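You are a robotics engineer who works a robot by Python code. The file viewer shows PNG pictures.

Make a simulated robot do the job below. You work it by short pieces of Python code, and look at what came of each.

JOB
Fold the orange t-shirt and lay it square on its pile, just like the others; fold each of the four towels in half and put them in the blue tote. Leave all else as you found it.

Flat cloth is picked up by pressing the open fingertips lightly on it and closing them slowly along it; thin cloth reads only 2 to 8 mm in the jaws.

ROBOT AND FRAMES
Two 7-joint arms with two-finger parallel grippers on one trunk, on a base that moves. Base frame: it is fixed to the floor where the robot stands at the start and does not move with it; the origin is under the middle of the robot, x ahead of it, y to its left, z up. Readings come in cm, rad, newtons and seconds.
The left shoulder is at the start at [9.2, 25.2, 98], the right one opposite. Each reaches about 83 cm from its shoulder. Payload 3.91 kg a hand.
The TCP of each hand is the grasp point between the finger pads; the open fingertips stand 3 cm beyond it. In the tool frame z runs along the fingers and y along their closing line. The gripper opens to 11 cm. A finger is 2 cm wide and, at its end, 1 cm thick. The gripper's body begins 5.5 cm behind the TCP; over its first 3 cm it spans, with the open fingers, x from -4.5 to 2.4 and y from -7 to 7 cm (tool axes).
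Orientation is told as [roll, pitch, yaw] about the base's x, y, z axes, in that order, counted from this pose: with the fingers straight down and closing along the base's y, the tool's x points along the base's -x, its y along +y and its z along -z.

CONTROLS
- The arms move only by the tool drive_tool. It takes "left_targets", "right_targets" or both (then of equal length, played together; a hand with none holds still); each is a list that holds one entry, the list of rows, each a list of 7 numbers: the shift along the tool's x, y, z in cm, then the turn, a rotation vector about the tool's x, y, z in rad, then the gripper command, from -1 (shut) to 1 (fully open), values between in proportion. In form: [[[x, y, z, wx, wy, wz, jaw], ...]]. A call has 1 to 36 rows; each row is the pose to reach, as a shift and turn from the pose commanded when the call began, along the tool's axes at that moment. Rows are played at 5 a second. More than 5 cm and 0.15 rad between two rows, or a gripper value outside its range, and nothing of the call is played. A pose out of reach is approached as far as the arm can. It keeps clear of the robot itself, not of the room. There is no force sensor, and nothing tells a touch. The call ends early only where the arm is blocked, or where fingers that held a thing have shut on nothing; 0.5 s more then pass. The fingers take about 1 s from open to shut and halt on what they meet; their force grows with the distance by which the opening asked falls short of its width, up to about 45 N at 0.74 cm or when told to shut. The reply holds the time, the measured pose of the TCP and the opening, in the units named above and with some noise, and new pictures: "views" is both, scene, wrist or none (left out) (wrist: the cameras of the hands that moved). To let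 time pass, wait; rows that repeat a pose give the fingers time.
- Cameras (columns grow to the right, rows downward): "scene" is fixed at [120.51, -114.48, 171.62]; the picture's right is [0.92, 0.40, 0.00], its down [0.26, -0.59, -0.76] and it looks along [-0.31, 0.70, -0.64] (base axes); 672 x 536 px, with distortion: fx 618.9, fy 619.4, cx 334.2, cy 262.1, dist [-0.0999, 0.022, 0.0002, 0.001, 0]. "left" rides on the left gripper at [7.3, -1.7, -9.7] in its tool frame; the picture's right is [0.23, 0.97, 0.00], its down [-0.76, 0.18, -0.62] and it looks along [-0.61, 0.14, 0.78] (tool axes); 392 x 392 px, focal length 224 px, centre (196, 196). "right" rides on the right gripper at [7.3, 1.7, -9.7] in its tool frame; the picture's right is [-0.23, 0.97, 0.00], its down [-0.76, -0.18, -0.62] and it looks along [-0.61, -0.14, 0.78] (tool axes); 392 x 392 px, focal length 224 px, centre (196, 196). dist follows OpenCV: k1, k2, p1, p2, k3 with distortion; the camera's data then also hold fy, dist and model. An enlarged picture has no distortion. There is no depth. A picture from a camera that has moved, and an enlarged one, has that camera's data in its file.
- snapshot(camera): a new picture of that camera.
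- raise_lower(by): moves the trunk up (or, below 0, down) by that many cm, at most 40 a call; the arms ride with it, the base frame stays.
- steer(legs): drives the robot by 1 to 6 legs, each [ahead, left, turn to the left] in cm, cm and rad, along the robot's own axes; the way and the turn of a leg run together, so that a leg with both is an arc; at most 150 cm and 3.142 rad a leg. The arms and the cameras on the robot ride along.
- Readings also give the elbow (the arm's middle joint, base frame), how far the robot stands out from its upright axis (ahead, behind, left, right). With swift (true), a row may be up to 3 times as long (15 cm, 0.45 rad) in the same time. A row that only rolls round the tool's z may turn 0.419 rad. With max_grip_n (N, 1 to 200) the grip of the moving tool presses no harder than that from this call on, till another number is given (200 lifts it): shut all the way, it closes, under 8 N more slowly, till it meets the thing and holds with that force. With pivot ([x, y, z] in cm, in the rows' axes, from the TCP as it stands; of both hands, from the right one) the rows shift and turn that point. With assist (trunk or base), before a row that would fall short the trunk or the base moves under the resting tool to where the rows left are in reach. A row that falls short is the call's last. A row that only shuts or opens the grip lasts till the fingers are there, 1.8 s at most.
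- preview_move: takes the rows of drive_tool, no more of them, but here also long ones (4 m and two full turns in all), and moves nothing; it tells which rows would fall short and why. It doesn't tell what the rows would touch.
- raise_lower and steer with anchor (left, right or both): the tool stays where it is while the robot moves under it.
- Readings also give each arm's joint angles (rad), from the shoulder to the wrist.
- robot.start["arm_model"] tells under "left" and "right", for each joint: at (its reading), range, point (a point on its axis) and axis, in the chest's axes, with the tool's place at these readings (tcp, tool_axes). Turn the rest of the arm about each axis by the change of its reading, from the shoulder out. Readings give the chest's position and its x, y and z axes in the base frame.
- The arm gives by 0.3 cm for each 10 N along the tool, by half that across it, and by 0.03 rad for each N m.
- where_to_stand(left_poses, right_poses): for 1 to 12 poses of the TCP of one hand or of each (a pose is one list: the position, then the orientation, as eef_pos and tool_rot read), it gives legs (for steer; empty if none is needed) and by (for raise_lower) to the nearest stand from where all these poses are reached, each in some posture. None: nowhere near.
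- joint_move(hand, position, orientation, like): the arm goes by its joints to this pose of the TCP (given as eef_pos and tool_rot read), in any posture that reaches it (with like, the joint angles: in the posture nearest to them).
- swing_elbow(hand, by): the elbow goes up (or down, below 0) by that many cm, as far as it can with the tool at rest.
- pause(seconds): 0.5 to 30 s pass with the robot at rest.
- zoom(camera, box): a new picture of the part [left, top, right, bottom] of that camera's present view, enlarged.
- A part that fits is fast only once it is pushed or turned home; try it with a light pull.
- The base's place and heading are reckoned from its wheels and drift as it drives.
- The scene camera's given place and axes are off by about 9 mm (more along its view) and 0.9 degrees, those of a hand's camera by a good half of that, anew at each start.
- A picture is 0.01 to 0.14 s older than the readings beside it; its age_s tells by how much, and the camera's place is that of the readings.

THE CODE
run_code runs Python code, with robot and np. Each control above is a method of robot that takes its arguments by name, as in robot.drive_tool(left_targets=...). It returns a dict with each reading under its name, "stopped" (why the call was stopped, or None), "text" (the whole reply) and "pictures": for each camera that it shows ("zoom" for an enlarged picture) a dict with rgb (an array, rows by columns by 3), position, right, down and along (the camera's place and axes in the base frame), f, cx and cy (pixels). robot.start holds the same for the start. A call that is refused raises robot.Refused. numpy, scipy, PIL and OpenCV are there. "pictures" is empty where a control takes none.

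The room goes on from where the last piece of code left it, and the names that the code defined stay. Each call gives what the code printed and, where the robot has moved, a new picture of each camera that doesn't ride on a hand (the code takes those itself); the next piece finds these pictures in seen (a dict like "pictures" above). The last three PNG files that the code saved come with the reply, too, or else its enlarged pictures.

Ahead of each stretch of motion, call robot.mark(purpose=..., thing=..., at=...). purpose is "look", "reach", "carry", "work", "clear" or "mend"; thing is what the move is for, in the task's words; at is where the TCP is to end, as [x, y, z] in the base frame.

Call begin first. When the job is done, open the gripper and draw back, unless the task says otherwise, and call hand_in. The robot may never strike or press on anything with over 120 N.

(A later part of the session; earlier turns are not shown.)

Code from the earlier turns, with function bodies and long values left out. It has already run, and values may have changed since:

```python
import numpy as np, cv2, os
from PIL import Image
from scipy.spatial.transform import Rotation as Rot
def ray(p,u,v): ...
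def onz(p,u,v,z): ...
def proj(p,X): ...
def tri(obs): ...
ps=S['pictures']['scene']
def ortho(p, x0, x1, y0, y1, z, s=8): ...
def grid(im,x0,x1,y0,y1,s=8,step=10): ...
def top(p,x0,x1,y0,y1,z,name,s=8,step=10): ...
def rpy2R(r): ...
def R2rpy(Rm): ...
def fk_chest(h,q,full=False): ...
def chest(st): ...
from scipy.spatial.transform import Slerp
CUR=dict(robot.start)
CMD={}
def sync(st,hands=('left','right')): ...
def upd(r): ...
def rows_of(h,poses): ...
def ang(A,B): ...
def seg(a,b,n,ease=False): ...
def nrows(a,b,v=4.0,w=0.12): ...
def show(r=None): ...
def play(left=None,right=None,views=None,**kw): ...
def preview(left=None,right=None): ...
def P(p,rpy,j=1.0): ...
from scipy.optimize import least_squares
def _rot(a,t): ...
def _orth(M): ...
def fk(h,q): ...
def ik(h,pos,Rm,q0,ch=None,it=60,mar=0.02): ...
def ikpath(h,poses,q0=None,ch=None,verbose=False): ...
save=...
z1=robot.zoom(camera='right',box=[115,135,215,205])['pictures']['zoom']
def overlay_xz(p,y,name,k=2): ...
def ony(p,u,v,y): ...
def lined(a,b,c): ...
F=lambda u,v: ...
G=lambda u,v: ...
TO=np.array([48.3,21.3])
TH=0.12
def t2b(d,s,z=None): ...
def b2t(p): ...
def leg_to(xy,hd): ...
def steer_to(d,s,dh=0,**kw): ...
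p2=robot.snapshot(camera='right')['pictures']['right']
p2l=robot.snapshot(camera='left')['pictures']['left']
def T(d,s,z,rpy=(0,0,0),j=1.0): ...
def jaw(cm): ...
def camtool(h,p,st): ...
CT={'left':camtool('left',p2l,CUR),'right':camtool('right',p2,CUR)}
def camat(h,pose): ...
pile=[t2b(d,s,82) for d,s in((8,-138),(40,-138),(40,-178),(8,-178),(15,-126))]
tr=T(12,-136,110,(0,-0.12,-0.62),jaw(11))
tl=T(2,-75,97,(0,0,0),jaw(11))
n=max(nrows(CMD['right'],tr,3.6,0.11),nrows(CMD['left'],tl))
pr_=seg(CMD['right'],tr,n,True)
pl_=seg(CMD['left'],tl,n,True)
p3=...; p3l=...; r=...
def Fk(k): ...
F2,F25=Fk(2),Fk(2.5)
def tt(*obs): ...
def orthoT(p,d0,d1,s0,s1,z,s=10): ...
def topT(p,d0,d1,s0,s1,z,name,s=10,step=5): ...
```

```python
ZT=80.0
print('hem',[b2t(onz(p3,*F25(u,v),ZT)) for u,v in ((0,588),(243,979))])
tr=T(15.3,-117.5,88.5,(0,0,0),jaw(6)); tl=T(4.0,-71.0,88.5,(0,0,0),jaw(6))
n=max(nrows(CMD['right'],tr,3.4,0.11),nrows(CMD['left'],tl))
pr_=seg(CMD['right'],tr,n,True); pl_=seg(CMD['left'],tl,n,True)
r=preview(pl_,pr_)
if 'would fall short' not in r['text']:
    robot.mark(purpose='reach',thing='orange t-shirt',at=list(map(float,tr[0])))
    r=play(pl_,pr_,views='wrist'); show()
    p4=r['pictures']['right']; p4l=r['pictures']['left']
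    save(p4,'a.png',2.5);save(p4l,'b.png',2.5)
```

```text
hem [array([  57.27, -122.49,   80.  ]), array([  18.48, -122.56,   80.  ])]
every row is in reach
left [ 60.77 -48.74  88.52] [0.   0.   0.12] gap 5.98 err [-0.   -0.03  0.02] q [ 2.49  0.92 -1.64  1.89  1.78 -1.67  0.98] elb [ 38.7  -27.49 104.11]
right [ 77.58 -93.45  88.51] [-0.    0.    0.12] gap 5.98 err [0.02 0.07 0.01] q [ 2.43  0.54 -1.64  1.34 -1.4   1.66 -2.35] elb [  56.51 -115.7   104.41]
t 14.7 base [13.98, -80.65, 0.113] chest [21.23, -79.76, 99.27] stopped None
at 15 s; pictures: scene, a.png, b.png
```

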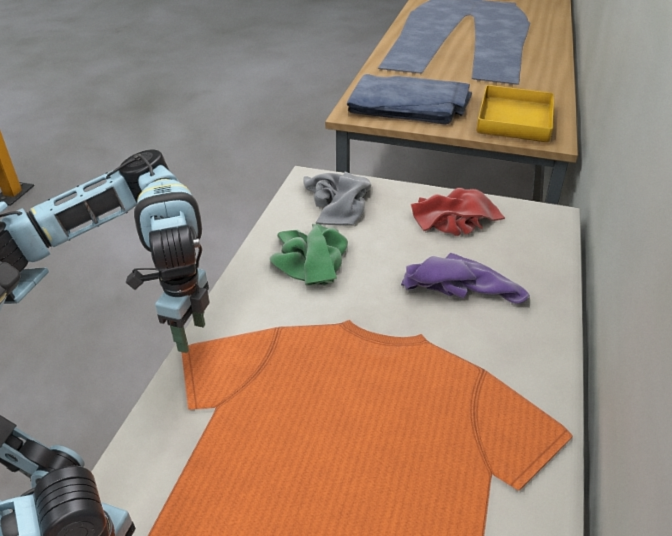

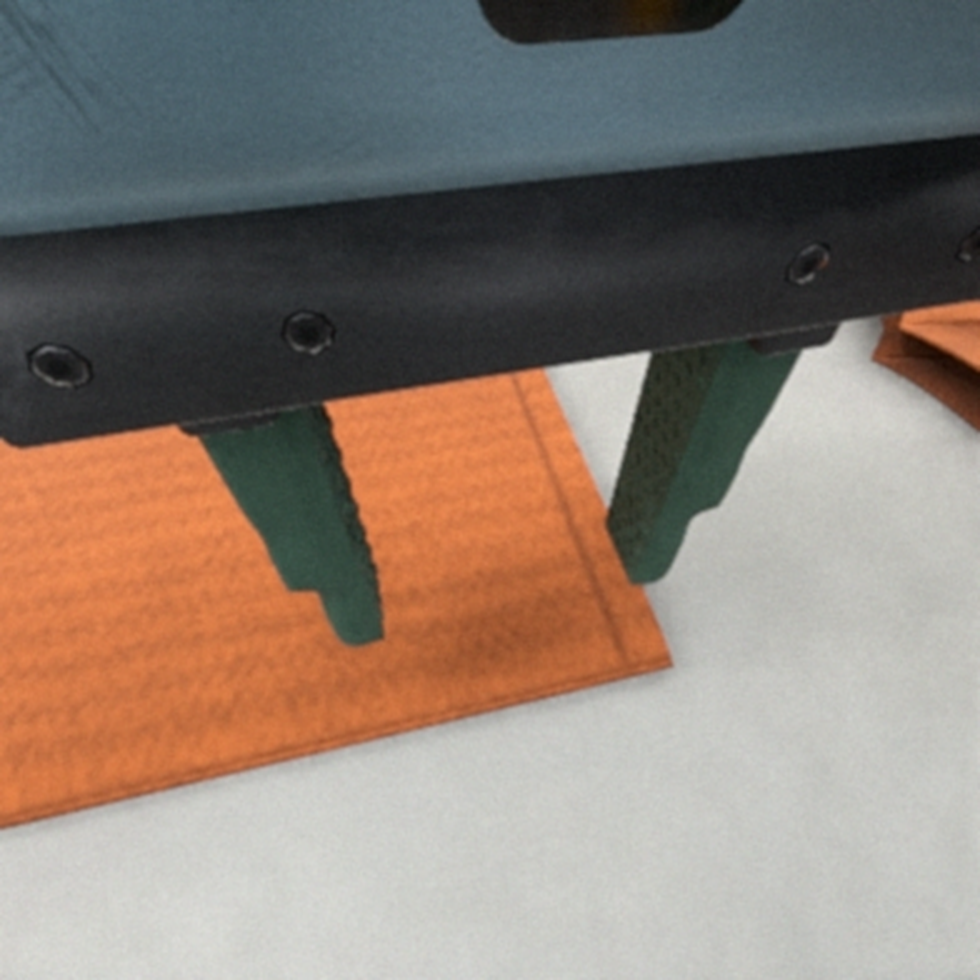

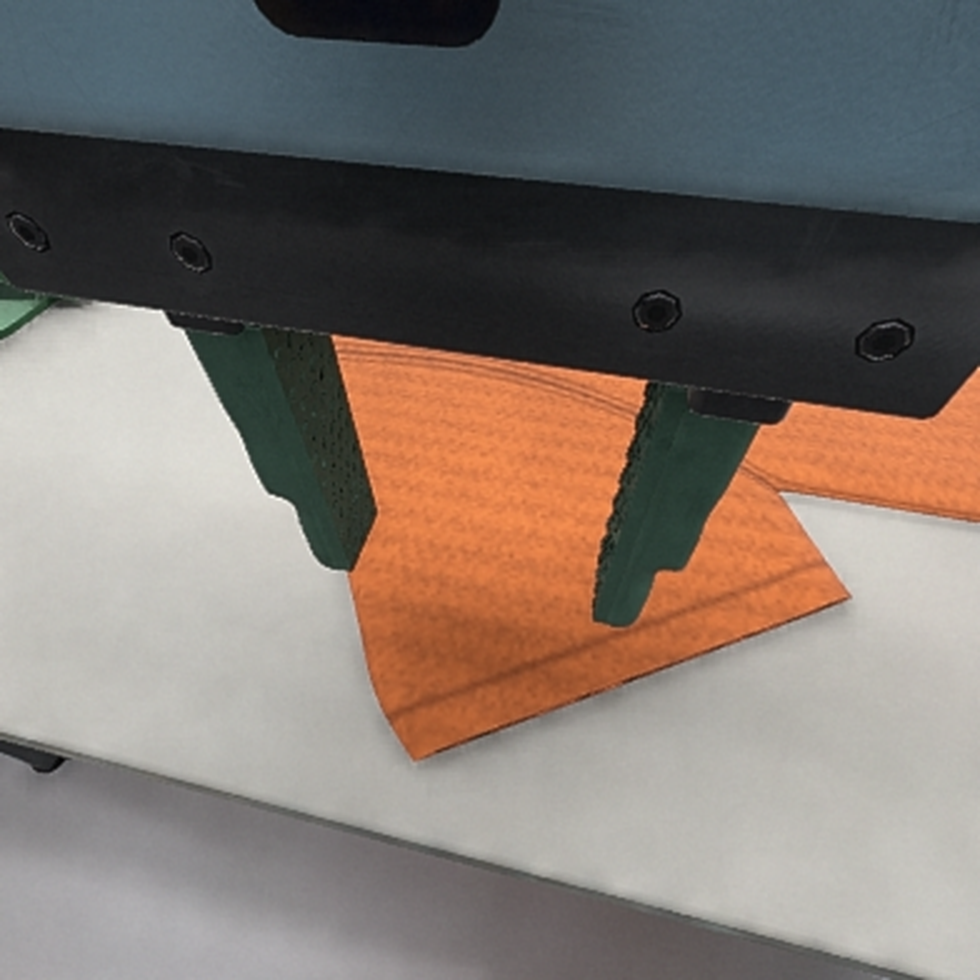

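```python
def nominal(h):
    sg=1 if h=='right' else -1
    return CT[h]
def toolcam(h,corr=np.zeros(6)):
    p,A=CT[h]; A=Rot.from_rotvec(corr[3:]).as_matrix()@A
    return dict(position=p+corr[:3],right=A[:,0],down=A[:,1],along=A[:,2],f=223.5,cx=196,cy=196)
# average nominal mounts
CT={'left':(np.array([7.3,-1.7,-9.7]),CT['left'][1]),'right':(np.array([7.3,1.7,-9.7]),CT['right'][1])}
tips={'left':[((1,5.51,3),(263,552)),((-1,5.51,3),(293,497)),((1,-5.51,3),(699,640)),((-1,-5.51,3),(698,571)),((1,2.99,3),(352,571)),((-1,2.99,3),(377,510)),((1,-2.99,3),(594,618))],
 'right':[((1,5.51,3),(276,660)),((-1,5.51,3),(275,590)),((1,-5.51,3),(724,563)),((-1,-5.51,3),(692,510)),((1,2.99,3),(383,637)),((1,-2.99,3),(632,582)),((-1,-2.99,3),(607,523))]}
for h in tips:
    print(h,[( (392-proj(toolcam(h),X)[0])*2.5-np.array(uv)).round().tolist() for X,uv in tips[h]])
def fix(p,h,corr):
    # apply mount correction to a hand picture (also zooms if base given)
    A=np.array([p['right'],p['down'],p['along']]).T
    Rt=A@CT[h][1].T
    q=dict(p); q['position']=np.array(p['position'])+Rt@corr[:3]
    A2=Rt@Rot.from_rotvec(corr[3:]).as_matrix()@CT[h][1]
    q['right'],q['down'],q['along']=A2[:,0],A2[:,1],A2[:,2]; return q
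obsL=[[(p2l,*F2(413,490)),(p3l,*F25(364,738)),(p4l,*F25(416,763))],
      [(p2l,*F2(557,390)),(p3l,*F25(639,543)),(p4l,*F25(779,491))],
      [(p2l,*F2(336,326)),(p3l,*F25(291,434))],
      [(p3l,*F25(674,626)),(p4l,*F25(852,597))]]
obsR=[[(p2,*F2(704,643)),(p3,*F25(938,531))],[(p2,*F2(280,637)),(p3,*F25(535,432))],
      [(p3,*F25(388,670)),(p4,*F25(873,358))]]
CORR={}
for h,obs in(('left',obsL),('right',obsR)):
    def res(c):
        r=list(c[:3]/0.3)+list(c[3:]/0.006)
        for X,uv in tips[h]: r+=list(((392-proj(toolcam(h,c),X)[0])-np.array(uv)/2.5)/1.0)
        for o in obs:
            oo=[(fix(p,h,c),u,v) for p,u,v in o]; X,_=tri(oo)
            for p,u,v in oo: r+=list((proj(p,X)[0]-[u,v])/1.0)
        return r
    s_=least_squares(res,np.zeros(6),x_scale=[.3,.3,.3,.006,.006,.006]); CORR[h]=s_.x
    print(h,s_.x[:3],s_.x[3:]*57.3,np.round(s_.fun,1))
    for o in obs: print('  raw',tt(*o),'fixed',tt(*[(fix(p,h,s_.x),u,v) for p,u,v in o]))
for z in (79.5,80,80.5):
    print(z,'hem corner',b2t(onz(fix(p4,'right',CORR['right']),*F25(673,666),z)),b2t(onz(fix(p4,'right',CORR['right']),*F25(543,369),z)),b2t(onz(fix(p4,'right',CORR['right']),*F25(0,828),z)),'hem p3',b2t(onz(fix(p3,'right',CORR['right']),*F25(243,979),z)))
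```

```text
left [[15.0, 8.0], [17.0, 4.0], [8.0, 10.0], [8.0, 6.0], [16.0, 8.0], [16.0, 7.0], [6.0, 9.0]]
right [[-5.0, -9.0], [-4.0, -12.0], [-25.0, -4.0], [-24.0, -9.0], [-5.0, -9.0], [-22.0, -4.0], [-23.0, -6.0]]
left [-0.1  -0.2   0.35] [0.21 0.21 0.38] [-0.3 -0.7  1.2  0.6  0.6  1.1 -0.6  0.5  0.7 -1.3 -0.   0.8  0.1 -1.   0.6  0.3  1.2 -0.2 -1.5  0.8  0.   0.1 -0.  -0.6  0.1  1.  -0.2  0.1  0.1 -0.4  0.7
  0.5 -0.  -0.2  0.   0.3  0.1  0.1  0.1 -0. ]
  raw (array([ -0.06, -69.64,  80.53]), array([0.08, 0.05, 0.11])) fixed (array([ -0.02, -69.98,  80.11]), array([0.01, 0.07, 0.06]))
  raw (array([ 13.05, -80.85,  80.28]), array([0.12, 0.07, 0.12])) fixed (array([ 13.14, -81.33,  79.72]), array([0.06, 0.06, 0.07]))
  raw (array([ 17.22, -57.81,  79.91]), array([0.08, 0.08])) fixed (array([ 17.18, -58.39,  79.55]), array([0.04, 0.04]))
  raw (array([  8.3 , -82.81,  80.64]), array([0., 0.])) fixed (array([  8.31, -83.2 ,  80.19]), array([0.01, 0.01]))
right [-0.52  0.28  0.51] [ 0.19 -0.15 -0.15] [-1.7  0.9  1.7  0.6 -0.4 -0.4 -0.2  0.8  0.4 -2.1  0.2  1.4 -1.  -2.   2.   0.4 -0.4  1.8 -1.7 -0.5  0.1 -0.6 -0.1  0.3  0.1 -0.9 -0.2  0.5 -0.3 -0.2  0.5
  0.4]
  raw (array([  -1.46, -178.8 ,   80.95]), array([0.15, 0.15])) fixed (array([  -0.89, -180.41,   80.01]), array([0.08, 0.08]))
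  raw (array([  31.04, -163.44,   84.99]), array([0.09, 0.09])) fixed (array([  32.  , -164.1 ,   84.55]), array([0.14, 0.14]))
  raw (array([  25.29, -139.1 ,   80.87]), array([0.15, 0.15])) fixed (array([  26.25, -139.42,   80.04]), array([0.07, 0.07]))
79.5 hem corner [  13.94 -123.06   79.5 ] [  29.67 -123.21   79.5 ] [  13.91 -102.63   79.5 ] hem p3 [  19.1  -122.81   79.5 ]
80 hem corner [  13.79 -122.85   80.  ] [  29.09 -123.     80.  ] [  13.77 -102.98   80.  ] hem p3 [  18.94 -122.9    80.  ]
80.5 hem corner [  13.64 -122.64   80.5 ] [  28.51 -122.79   80.5 ] [  13.62 -103.33   80.5 ] hem p3 [  18.78 -122.99   80.5 ]
at 15 s; pictures: none, as the robot has not moved
```

```python
def FX(p,h): return fix(p,h,CORR[h])
def errs():
    return {h:np.round(np.r_[b2t(np.array(CUR[h+'_eef_pos']))-b2t(CMD[h][0]),CUR[h+'_finger_gap']],2).tolist() for h in('left','right')}
tr=T(15.3,-118.7,83.0,(0,0,0),jaw(6)); tl=T(3.8,-71.4,83.0,(0,0,0),jaw(6))
def segs(a,b,ss):
    rv=Rot.from_matrix(a[1].T@b[1]).as_rotvec()
    return [(a[0]+(b[0]-a[0])*s,a[1]@Rot.from_rotvec(rv*s).as_matrix(),a[2]+(b[2]-a[2])*s) for s in ss]
ss=[0.3,0.6,0.8,0.92,1]
robot.mark(purpose='reach',thing='orange t-shirt',at=list(map(float,tr[0])))
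r=play(segs(CMD['left'],tl,ss),segs(CMD['right'],tr,ss),views='wrist'); print(errs())
save(r['pictures']['right'],'a.png',2);save(r['pictures']['left'],'b.png',2)
```

```text
{'left': [-0.02, 0.05, 0.28, 5.98], 'right': [-0.04, 0.12, 0.57, 5.98]}
at 16 s; pictures: scene, a.png, b.png
```

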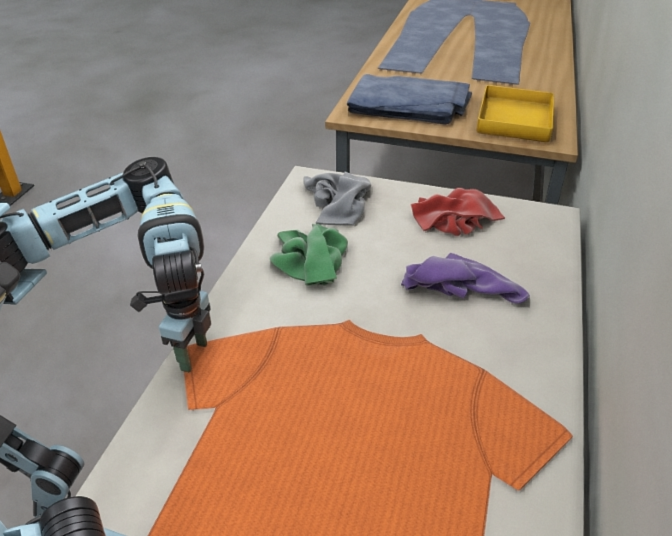

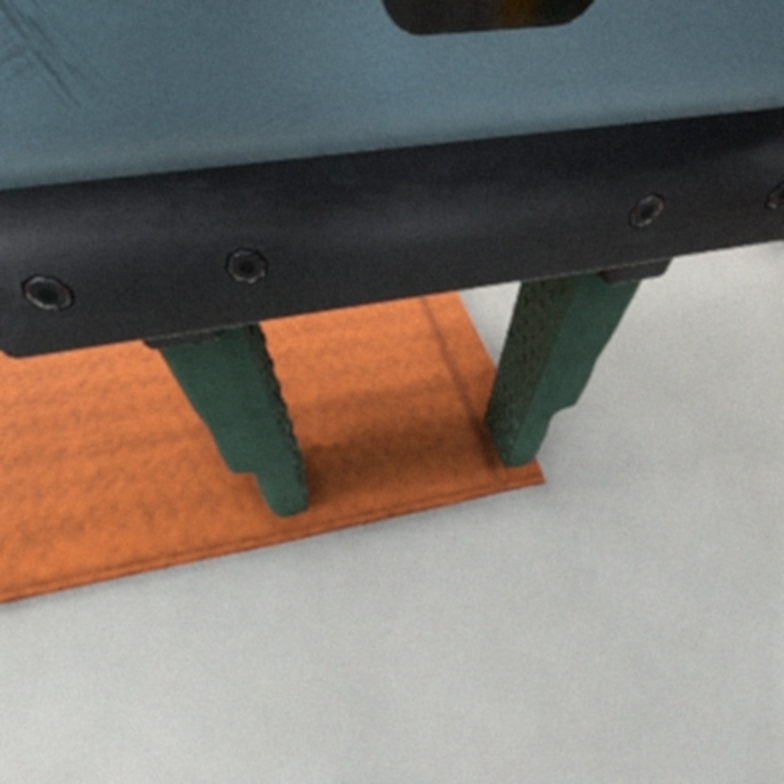

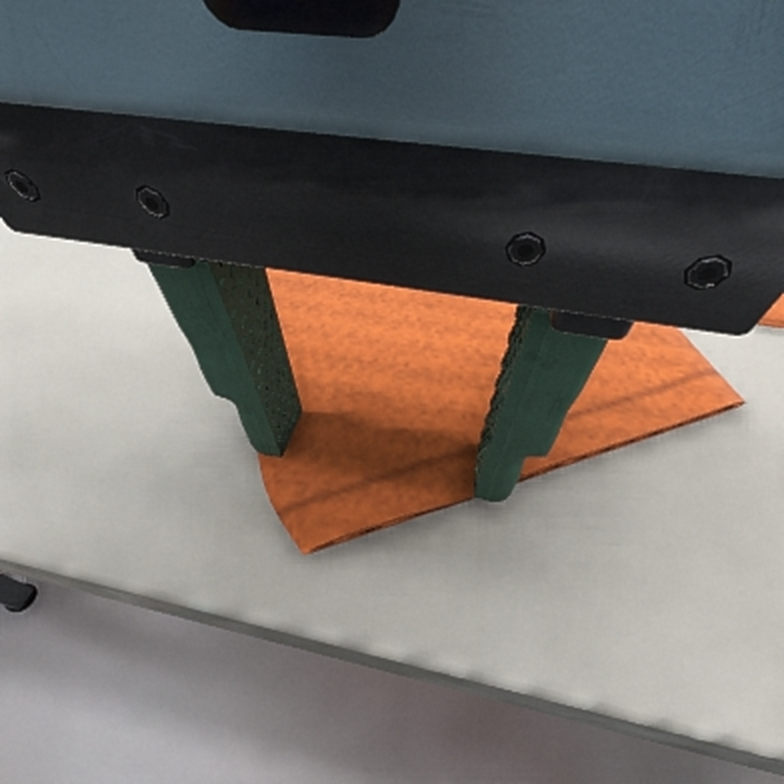

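```python
def pinch_rows(h,shift,dz=0.0,n=10,gend=0.0):
    # shift: base-frame vector by which the TCP moves while the jaws shut
    p,Rm,j=CMD[h]; out=[]
    for i in range(1,n+1):
        s=i/n; out.append((p+np.array(shift)*s+[0,0,dz*min(1,i/2)],Rm,j+(jaw(gend)-j)*s))
    out.append(out[-1]); return out
ES=np.r_[-np.sin(TH),np.cos(TH),0]; ED=np.r_[np.cos(TH),np.sin(TH),0]
r=play(pinch_rows('left',-2.7*ES,0.0),pinch_rows('right',2.7*ES,0.3),views='wrist'); print(errs())
save(r['pictures']['right'],'a.png',2);save(r['pictures']['left'],'b.png',2)
zz=robot.zoom(camera='scene',box=[140,300,300,430])['pictures']['zoom']; save(zz,'c.png',1.3,False)
```

```text
{'left': [-0.03, 0.05, 0.29, 0.58], 'right': [-0.04, -0.13, 0.3, 0.65]}
at 19 s; pictures: scene, a.png, b.png, c.png
```

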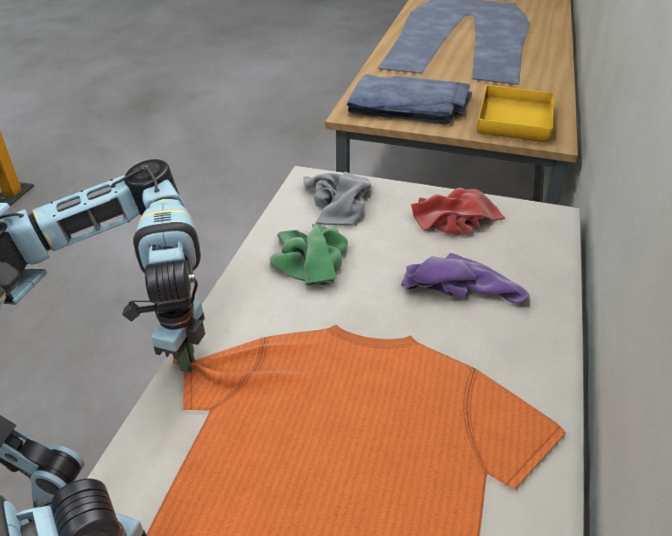

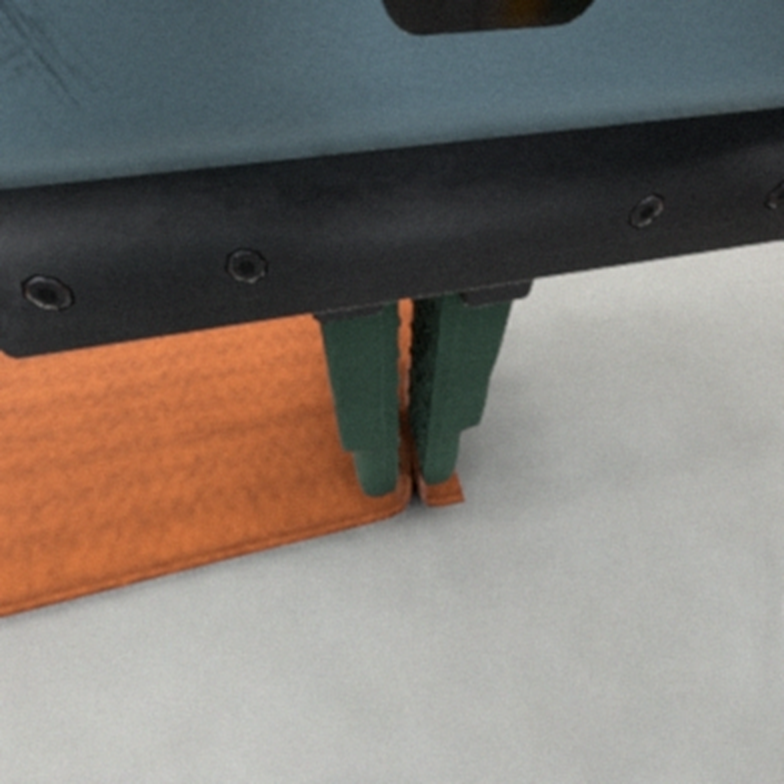

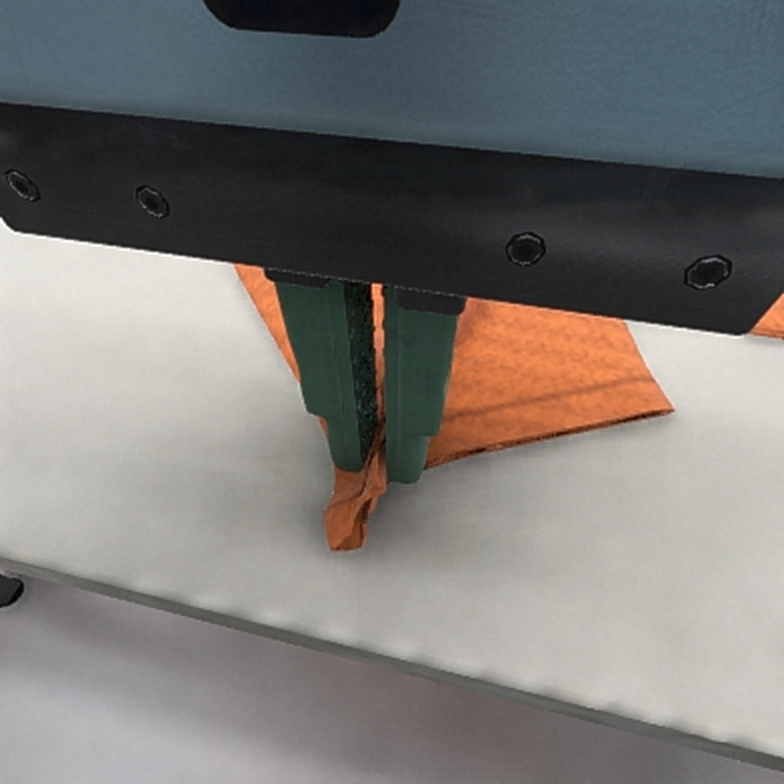

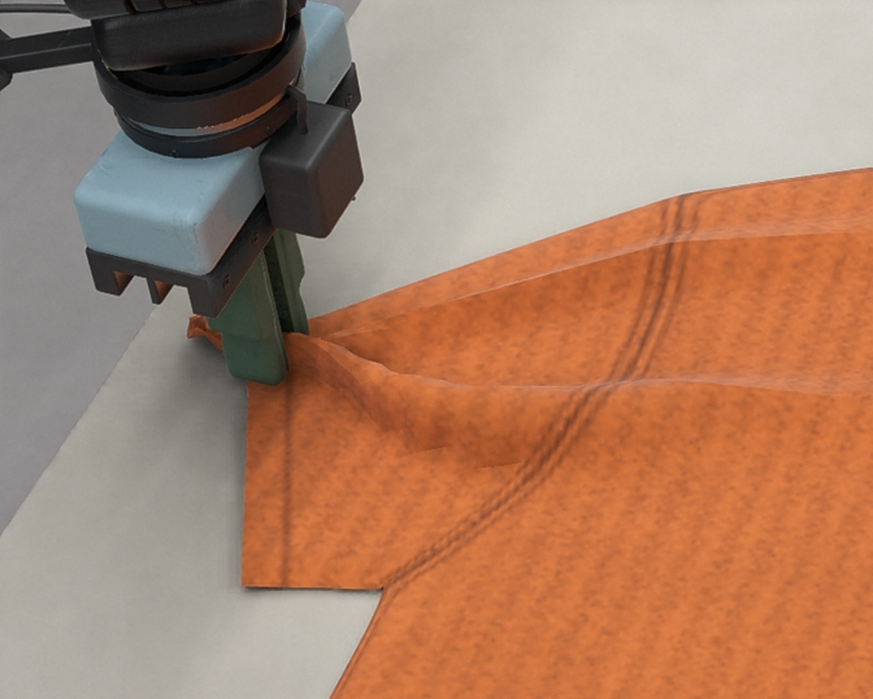

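```python
def tp(h): return b2t(CMD[h][0])
def spline(way,n,ease=True):
    # way: list of poses; returns n poses along a smooth curve, param by chord length
    from scipy.interpolate import PchipInterpolator
    from scipy.spatial.transform import RotationSpline
    t=np.arange(len(way),dtype=float)
    u=np.arange(1,n+1)/n
    if ease: u=0.55*u+0.45*(0.5-0.5*np.cos(np.pi*u))
    return t,u
def curve(ways,v=3.5,w=0.11,ease=0.45,n=None):
    # ways: dict hand -> list of poses (same count), starting after the present command. Common timing.
    from scipy.interpolate import PchipInterpolator
    W={h:[CMD[h]]+list(x) for h,x in ways.items()}
    m=len(next(iter(W.values())))
    dt=[max(max(np.linalg.norm(W[h][i+1][0]-W[h][i][0])/v,ang(W[h][i][1],W[h][i+1][1])/w,abs(W[h][i+1][2]-W[h][i][2])/0.4,0.3) for h in W) for i in range(m-1)]
    t=np.r_[0,np.cumsum(dt)]
    N=n or int(np.ceil(t[-1]))
    while True:
        u=np.arange(1,N+1)/N; u=((1-ease)*u+ease*(0.5-0.5*np.cos(np.pi*u)))*t[-1]
        out={};ok=True
        for h in W:
            pos=PchipInterpolator(t,np.array([x[0] for x in W[h]]))(u)
            jj=np.interp(u,t,[x[2] for x in W[h]])
            Rs=Slerp(t,Rot.from_matrix([x[1] for x in W[h]]))(np.clip(u,0,t[-1])).as_matrix()
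            out[h]=[(pos[i],Rs[i],float(jj[i])) for i in range(N)]
            q=[CMD[h]]+out[h]
            if max(np.linalg.norm(q[i+1][0]-q[i][0]) for i in range(N))>4.9 or max(ang(q[i][1],q[i+1][1]) for i in range(N))>0.147: ok=False
        if ok: return out
        N+=1
l0=tp('left');r0=tp('right'); print(l0,r0)
c=curve({'left':[T(l0[0]-3,l0[1],85,(0,0,0),-1),T(l0[0]-14.5,l0[1],85.5,(0,0,0),-1)],
         'right':[T(r0[0]-3,r0[1],85,(0,0,0),-1),T(r0[0]-15,r0[1],85.5,(0,0,0),-1)]},v=2.0)
print(len(c['left']),ikpath('left',c['left']),ikpath('right',c['right']))
r=preview(**c)
if 'would fall short' not in r['text']:
    robot.mark(purpose='work',thing='orange t-shirt',at=list(map(float,c['right'][-1][0])))
    r=play(**c,views='wrist'); print(errs())
    p5=FX(r['pictures']['right'],'right');p5l=FX(r['pictures']['left'],'left')
    save(p5,'a.png',2);save(p5l,'b.png',2)
```

```text
[  3.8 -74.1  83. ] [  15.3 -116.    83.3]
8 (array([ 2.53,  1.06, -1.65,  2.45,  1.82, -1.58,  1.39]), np.float64(0.0021892824044789025), array([ 34.66, -25.07, 103.6 ])) (array([ 2.45,  0.79, -1.66,  2.03, -1.38,  1.57, -1.91]), np.float64(7.004059946815328e-07), array([  52.8 , -123.13,  103.94]))
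every row is in reach
{'left': [-0.05, 0.04, 0.07, 0.58], 'right': [-0.08, -0.05, 0.02, 0.65]}
at 21 s; pictures: scene, a.png, b.png
```

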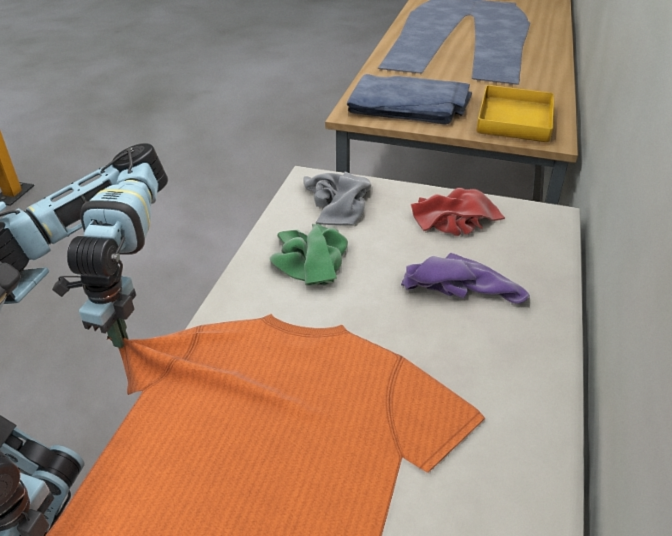

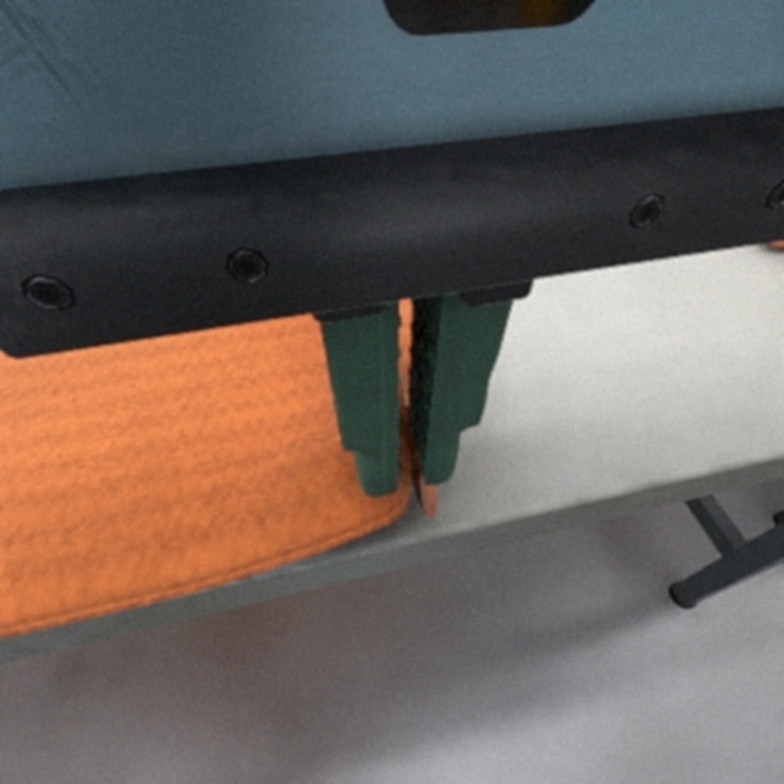

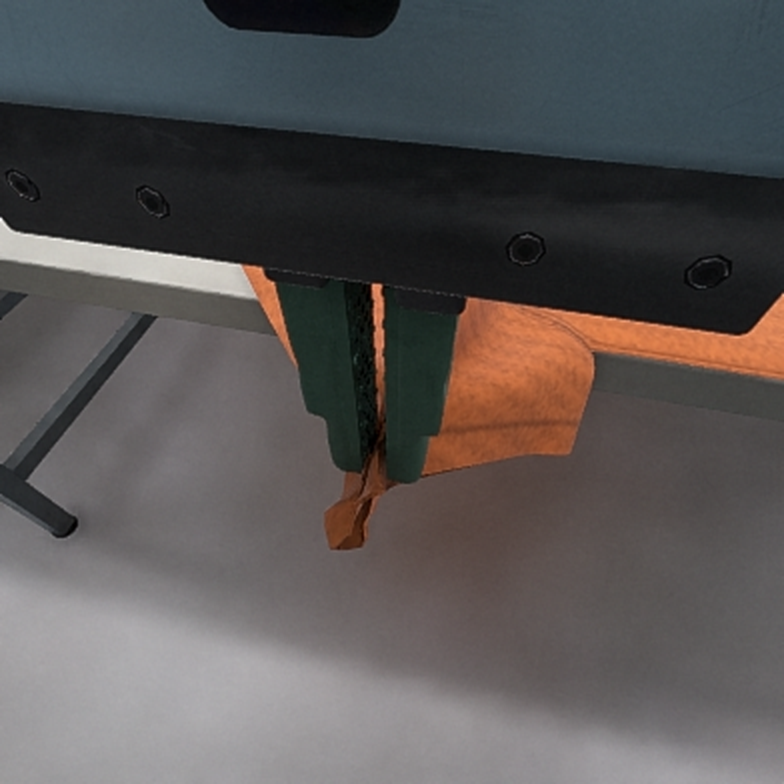

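```python
print('edge by left',[b2t(onz(FX(p4l,'left'),*F25(u,v),80)) for u,v in((0,733),(880,968))],[b2t(onz(FX(p3l,'left'),*F25(u,v),80)) for u,v in((0,700),(979,943))])
print('edge by right',[b2t(onz(FX(p3,'right'),*F25(u,v),80)) for u,v in((755,979),(938,531))],[b2t(onz(p5,*F2(u,v),80)) for u,v in((783,462),(400,547))])
def fixS(p,c):
    q=dict(p); Rm=Rot.from_rotvec(c[3:]).as_matrix()
    q['position']=np.array(p['position'])+c[:3]
    for k in('right','down','along'): q[k]=Rm@np.array(p[k])
    return q
s5=robot.snapshot(camera='scene')['pictures']['scene']
# table edge points from the first picture (subpixel, by gradient)
g=cv2.cvtColor(ps['rgb'],cv2.COLOR_RGB2GRAY).astype(float)
def edge_h(v,u0,u1):
    row=g[v,u0:u1]; d=np.abs(np.diff(row)); k=d.argmax(); w=d[max(k-1,0):k+2]; return u0+1+ (np.arange(max(k-1,0),max(k-1,0)+len(w))*w).sum()/w.sum(), v+0.5
def edge_v(u,v0,v1):
    row=g[v0:v1,u]; d=np.abs(np.diff(row)); k=d.argmax(); w=d[max(k-1,0):k+2]; return u+0.5, v0+1+(np.arange(max(k-1,0),max(k-1,0)+len(w))*w).sum()/w.sum()
near=[edge_h(v,int(295-(v-166)*0.665)-6,int(295-(v-166)*0.665)+7) for v in (175,200,230,260,410,440,470,500,530)]
far=[edge_h(v,575,586) for v in (220,260,300,340,380,480,520)]
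leftE=[edge_v(u,int(166+(u-295)*0.148)-5,int(166+(u-295)*0.148)+6) for u in (300,380,400,420,500,520,560)]
print(np.round(near,1).tolist(),np.round(far,1).tolist(),np.round(leftE,1).tolist())
ptsS=[((0.0,-70.0,80.2),(363/2,696/2)),((13.2,-81.4,80.2),(431/2,816/2)),((17.2,-58.3,80.2),(556/2,655/2)),((8.3,-83.2,80.2),(378/2,821/2))]
def resS(x):
    c=x[:6]; p=fixS(ps,c); r=list(c[:3]/2.5)+list(c[3:]/0.02)
    for X,uv in ptsS: r+=list((b2t(onz(p,*uv,X[2]))[:2]-X[:2])/0.25)
    r+=[(b2t(onz(p,*uv,80))[0]-(x[6]+x[9]*(b2t(onz(p,*uv,80))[1]+90)))/0.15 for uv in near]
    r+=[(b2t(onz(p,*uv,80))[0]-(x[7]+x[9]*(b2t(onz(p,*uv,80))[1]+90)))/0.15 for uv in far]
    r+=[(b2t(onz(p,*uv,80))[1]-(x[8]-x[9]*b2t(onz(p,*uv,80))[0]))/0.15 for uv in leftE]
    r+=[(x[6]+1.3)/0.3,(x[7]-x[6]-80)/1.0,(x[8]+0.4)/1.5,x[9]/0.005]
    return r
s_=least_squares(resS,np.r_[np.zeros(6),-1.3,78.7,0,0],x_scale=[1,1,1,.01,.01,.01,1,1,1,.01]); print(s_.x,s_.x[3:6]*57.3,s_.x[9]*1000,np.round(s_.fun,1))
SC=s_.x[:6]
for n,(u,v) in dict(slvN1=(363,696),slvN2=(378,821),pitN=(431,816),shN=(556,655),colN=(698,640),colF=(845,669),shF=(968,738),slvF1=(1144,872),slvF2=(1037,981),pitF=(984,947),botN=(297,1070),botF=(968,1070)).items():
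    print(n,b2t(onz(fixS(ps,SC),u/2,v/2,80.2)))
_=topT(fixS(s5,SC),-15,85,-125,-35,80.2,'a.png',s=11)
```

```text
edge by left [array([ -2.02, -57.52,  80.  ]), array([ -1.95, -82.28,  80.  ])] [array([ -1.94, -52.89,  80.  ]), array([ -1.83, -94.25,  80.  ])]
edge by right [array([  -1.03, -140.41,   80.  ]), array([  -0.88, -180.28,   80.  ])] [array([  -1.66, -130.39,   80.  ]), array([  -1.52, -115.54,   80.  ])]
[[288.4, 175.5], [271.4, 200.5], [251.2, 230.5], [231.1, 260.5], [131.4, 410.5], [111.7, 440.5], [92.0, 470.5], [72.6, 500.5], [53.0, 530.5]] [[579.9, 220.5], [581.2, 260.5], [582.1, 300.5], [582.8, 340.5], [583.2, 380.5], [583.9, 480.5], [583.7, 520.5]] [[300.5, 166.4], [380.5, 178.0], [400.5, 181.0], [420.5, 183.9], [500.5, 196.0], [520.5, 199.0], [560.5, 205.2]]
[-0.76  1.49 -0.2   0.01  0.02 -0.   -1.62 77.95  4.46 -0.  ] [ 0.6   0.9  -0.26] -1.46427112637522 [-0.3  0.6 -0.1  0.5  0.8 -0.2  0.7  1.3 -0.2  0.2 -1.3 -1.7  1.7 -0.4  0.3  0.1  0.   0.1 -0.1 -0.1 -0.3 -0.1 -0.2 -0.4 -0.1 -0.1  0.1 -0.1  0.2  0.2  0.1
  0.1 -0.2  0.2 -0.1  0.3 -0.  -1.1 -0.4  3.2 -0.3]
slvN1 [  0.19 -69.67  80.2 ]
slvN2 [  8.71 -83.29  80.2 ]
pitN [ 13.14 -81.35  80.2 ]
shN [ 16.88 -58.73  80.2 ]
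colN [ 30.41 -52.53  80.2 ]
colF [ 45.96 -52.46  80.2 ]
shF [ 59.11 -58.35  80.2 ]
slvF1 [ 75.86 -69.78  80.2 ]
slvF2 [ 67.51 -83.    80.2 ]
pitF [ 62.99 -80.96  80.2 ]
botN [  13.4  -106.87   80.2 ]
botF [ 62.98 -92.13  80.2 ]
at 21 s; pictures: a.png
```

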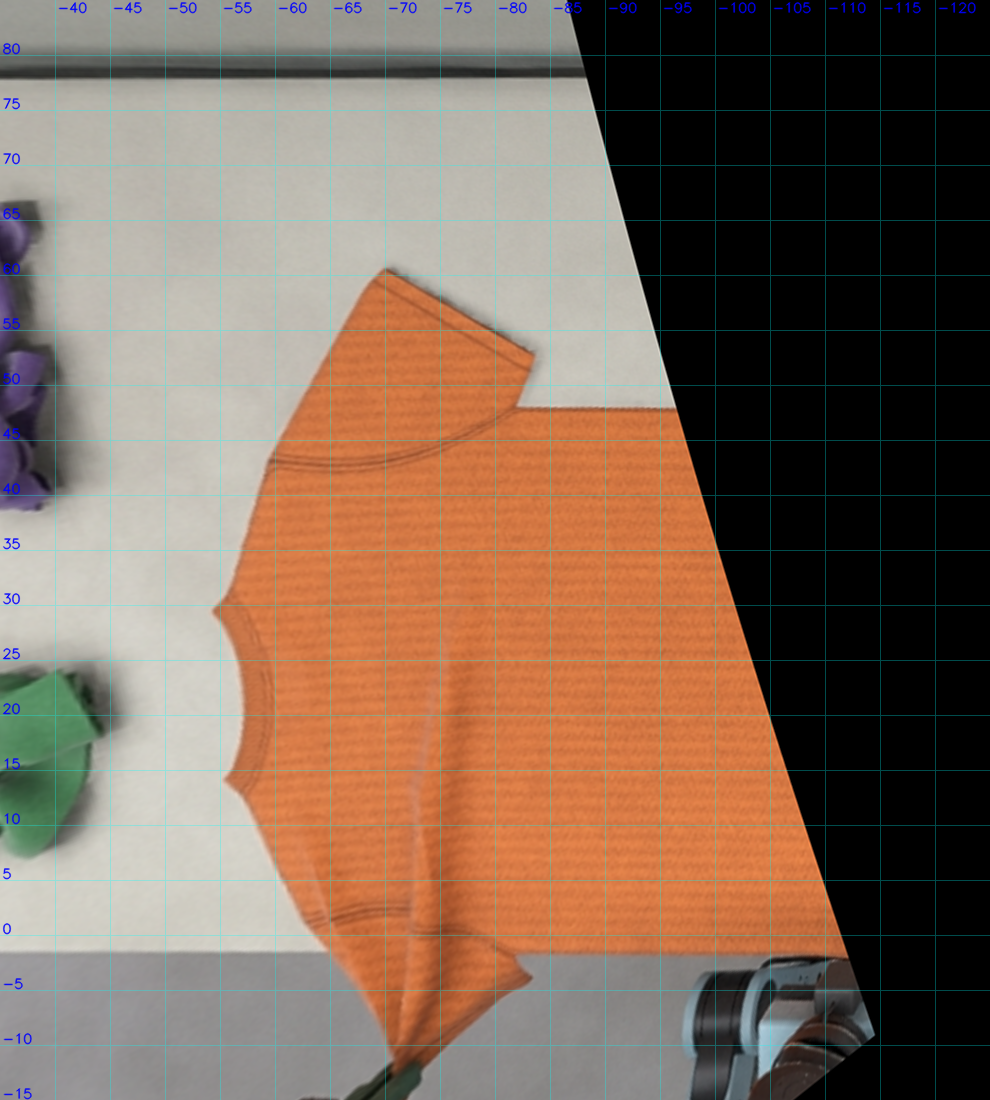

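```python
def resS2(x):
    r=resS(x); r[-2]=0; return r
s_=least_squares(resS2,s_.x,x_scale=[1,1,1,.01,.01,.01,1,1,1,.01]); SC=s_.x[:6]; print(s_.x,np.round(s_.fun,1))
ZH={'left':80.15,'right':80.4}   # told height of the table top for each hand
def TP(h,d,s,hh,rpy=(0,0,0),j=-1):
    p,Rm,j=T(d,s,ZH[h]+hh,rpy,j); return (p-3*Rm[:,2],Rm,j)
wl=[TP('left',-7,-73.7,8),TP('left',0,-73.2,14),TP('left',8,-72.7,16.5,(0,0.03,0)),TP('left',16,-72.3,13.5,(0,0.1,0)),TP('left',22.7,-72,7,(0,0.17,0)),TP('left',25.3,-72,2,(0,0.2,0))]
wr=[TP('right',1.7,-116,4.3),TP('right',4.7,-116,6.5),TP('right',8.6,-116,7.5,(0,0.05,0)),TP('right',12.2,-116,6.3,(0,0.15,0)),TP('right',14.4,-116,3.8,(0,0.25,0)),TP('right',15.2,-116,2,(0,0.3,0))]
c=curve({'left':wl,'right':wr},v=2.8)
print(len(c['left']),ikpath('left',c['left']),ikpath('right',c['right']))
r=preview(**c)
if 'would fall short' not in r['text']:
    robot.mark(purpose='work',thing='orange t-shirt',at=list(map(float,c['right'][-1][0])))
    r=play(**c,views='wrist'); print(errs())
    p6=FX(r['pictures']['right'],'right');p6l=FX(r['pictures']['left'],'left')
    save(p6,'a.png',2);save(p6l,'b.png',2)
    def SS(): return fixS(robot.snapshot(camera='scene')['pictures']['scene'],SC)
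    _=topT(SS(),-15,65,-125,-45,80.5,'c.png',s=12)
```

```text
[-0.37  0.82  0.51  0.01  0.02 -0.01 -1.7  78.58  5.35 -0.  ] [-0.1  0.3  0.2  0.6  0.8 -0.3  0.5  1.6 -0.1  0.  -1.  -1.   1.7 -0.6  0.1 -0.1 -0.1  0.  -0.1 -0.1 -0.2 -0.  -0.1 -0.1  0.1  0.   0.1 -0.1  0.  -0.  -0.1
 -0.  -0.3  0.2 -0.1  0.3 -0.  -1.3  0.3  0.  -0.3]
18 (array([ 2.39,  0.16, -2.06,  0.36,  2.11, -1.73,  0.17]), np.float64(3.346082961877915), array([ 52.49, -48.3 , 102.3 ])) (array([ 2.49,  0.3 , -2.  ,  0.94, -1.  ,  1.72, -2.59]), np.float64(0.002246557626013564), array([  58.  , -108.17,  105.62]))
left hand would fall short: row 16, 17, 18 (row 16: the arm is stretched; short by 2.3 cm and 0.017 rad; no clear posture reaches the last pose from here; it does with the base 10.0 cm ahead and 0.0 to the left; it does with the tool turned by [0.07, -0.524, 0.0] rad about the base axes; with assist the robot looks for a place from which the rows are in reach)
at 21 s; pictures: scene
```

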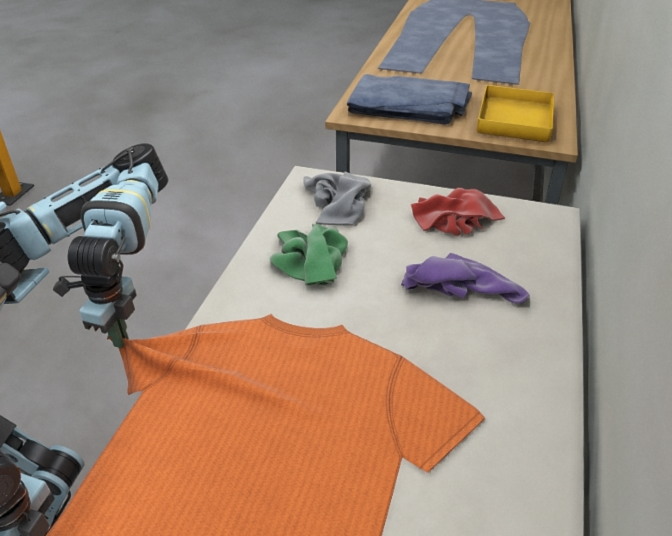

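```python
wl=[TP('left',-7,-73.7,8),TP('left',0,-73.2,14),TP('left',8,-72.7,16.5),TP('left',16,-72.3,13.5,(0,-0.03,0)),TP('left',22.5,-72,7,(0,-0.06,0)),TP('left',25.0,-72,2,(0,-0.08,0))]
c=curve({'left':wl,'right':wr},v=2.8)
print(len(c['left']),ikpath('left',c['left']),ikpath('right',c['right']))
r=preview(**c)
def SS(): return fixS(robot.snapshot(camera='scene')['pictures']['scene'],SC)
if 'would fall short' not in r['text']:
    robot.mark(purpose='work',thing='orange t-shirt',at=list(map(float,c['right'][-1][0])))
    r=play(**c,views='wrist'); print(errs())
    p6=FX(r['pictures']['right'],'right');p6l=FX(r['pictures']['left'],'left')
    save(p6,'a.png',2);save(p6l,'b.png',2)
    _=topT(SS(),-15,65,-125,-45,80.5,'c.png',s=12)
```

```text
17 (array([ 2.41,  0.4 , -1.81,  0.85,  1.78, -1.5 ,  0.44]), np.float64(0.0017297275416038), array([ 49.87, -40.69, 103.42])) (array([ 2.49,  0.3 , -2.  ,  0.94, -1.  ,  1.72, -2.59]), np.float64(0.002248211476246806), array([  58.  , -108.18,  105.6 ]))
every row is in reach
{'left': [0.01, -0.08, 0.03, 0.58], 'right': [0.0, -0.02, -0.01, 0.65]}
at 26 s; pictures: scene, a.png, b.png, c.png
```

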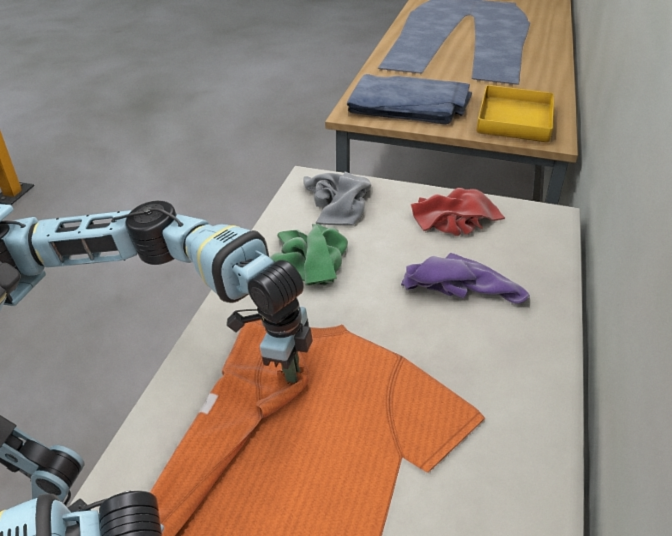

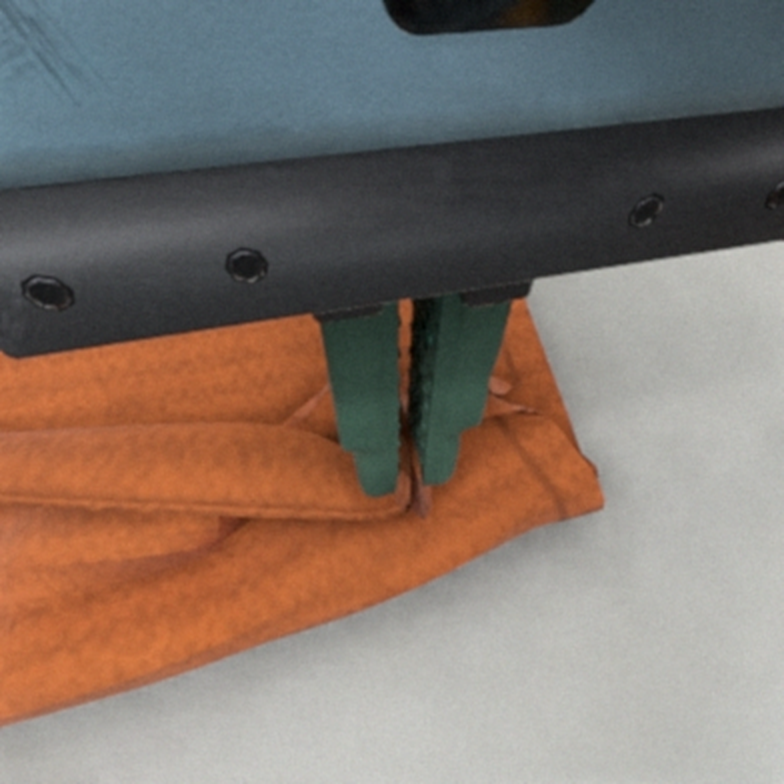

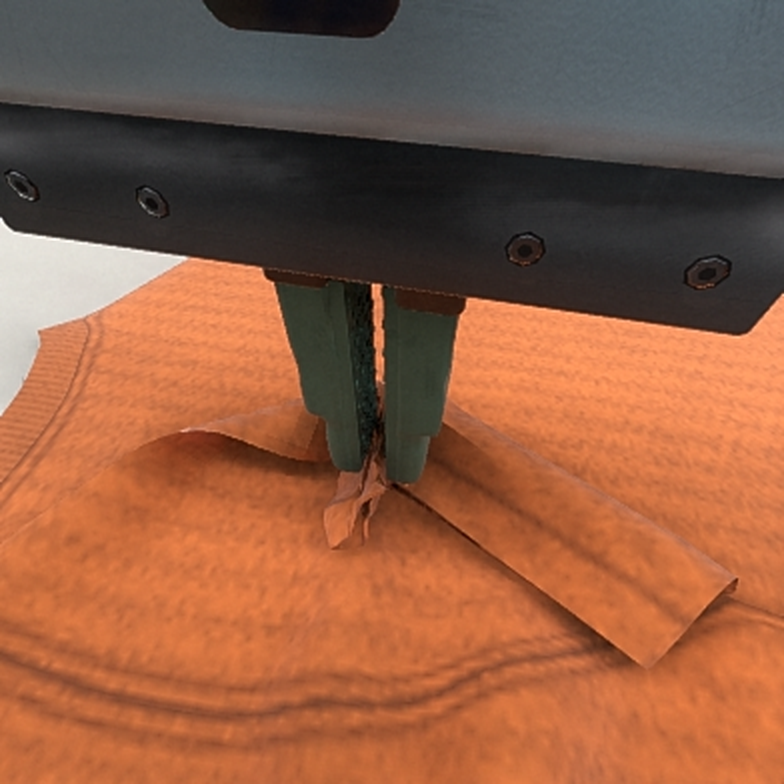

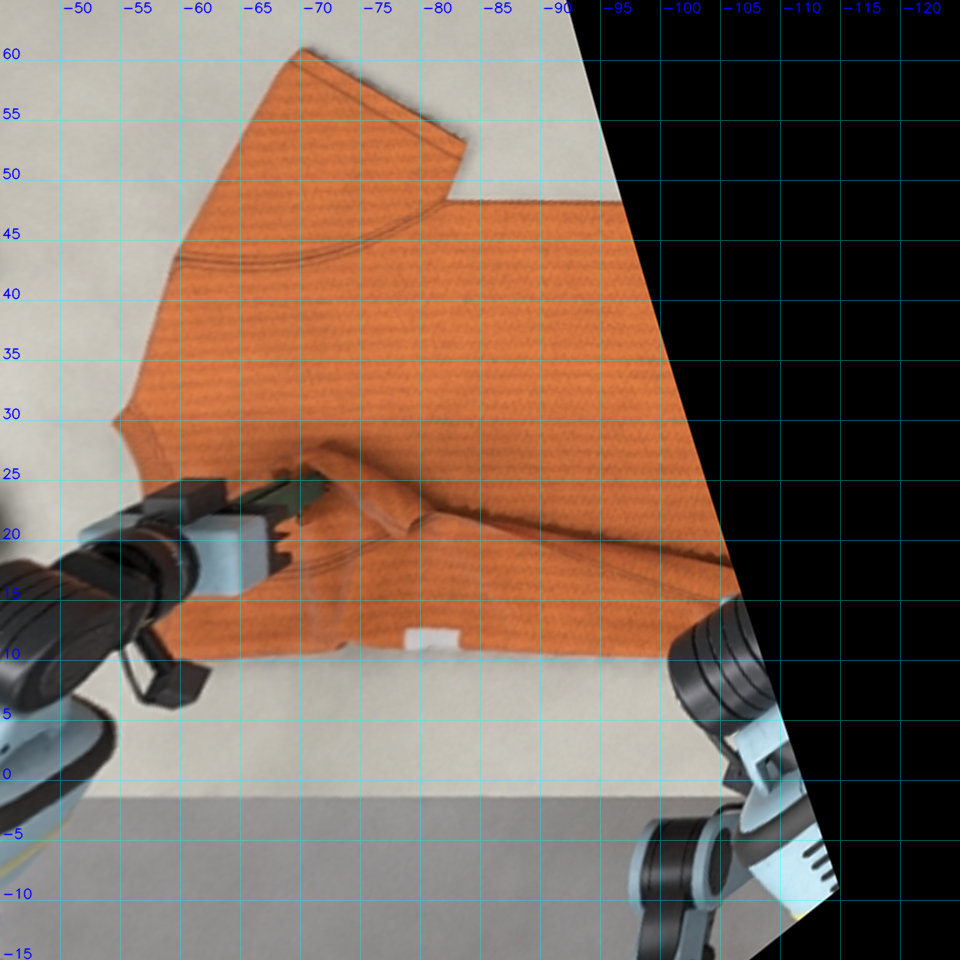

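```python
print([b2t(onz(p6,*F2(u,v),80.8)) for u,v in((603,510),(400,590),(0,722),(525,298))])
wl=[TP('left',25.3,-72,2.3,(0,-0.1,0),jaw(2.2)),TP('left',27.5,-72,4.5,(0,-0.22,0),jaw(4)),TP('left',29,-72,10,(0,-0.35,0),jaw(6))]
wr=[TP('right',15.5,-116,2.3,(0,0.28,0),jaw(2.2)),TP('right',18,-116,4.5,(0,0.15,0),jaw(4)),TP('right',21,-116,12,(0,-0.1,0),jaw(6))]
c=curve({'left':wl,'right':wr},v=2.5,w=0.09)
r=preview(**c)
if 'would fall short' not in r['text']:
    robot.mark(purpose='clear',thing='orange t-shirt',at=list(map(float,c['right'][-1][0])))
    r=play(**c,views='wrist'); print(errs())
    p7=FX(r['pictures']['right'],'right');p7l=FX(r['pictures']['left'],'left')
    save(p7,'a.png',2);save(p7l,'b.png',2)
    _=topT(SS(),-15,65,-125,-45,80.5,'c.png',s=12)
```

```text
[array([  12.36, -122.62,   80.8 ]), array([  11.45, -115.19,   80.8 ]), array([  10.66, -103.83,   80.8 ]), array([  21.11, -122.76,   80.8 ])]
every row is in reach
{'left': [-0.03, 0.05, 0.09, 6.02], 'right': [-0.01, -0.05, 0.1, 5.98]}
at 29 s; pictures: scene, a.png, b.png, c.png
```

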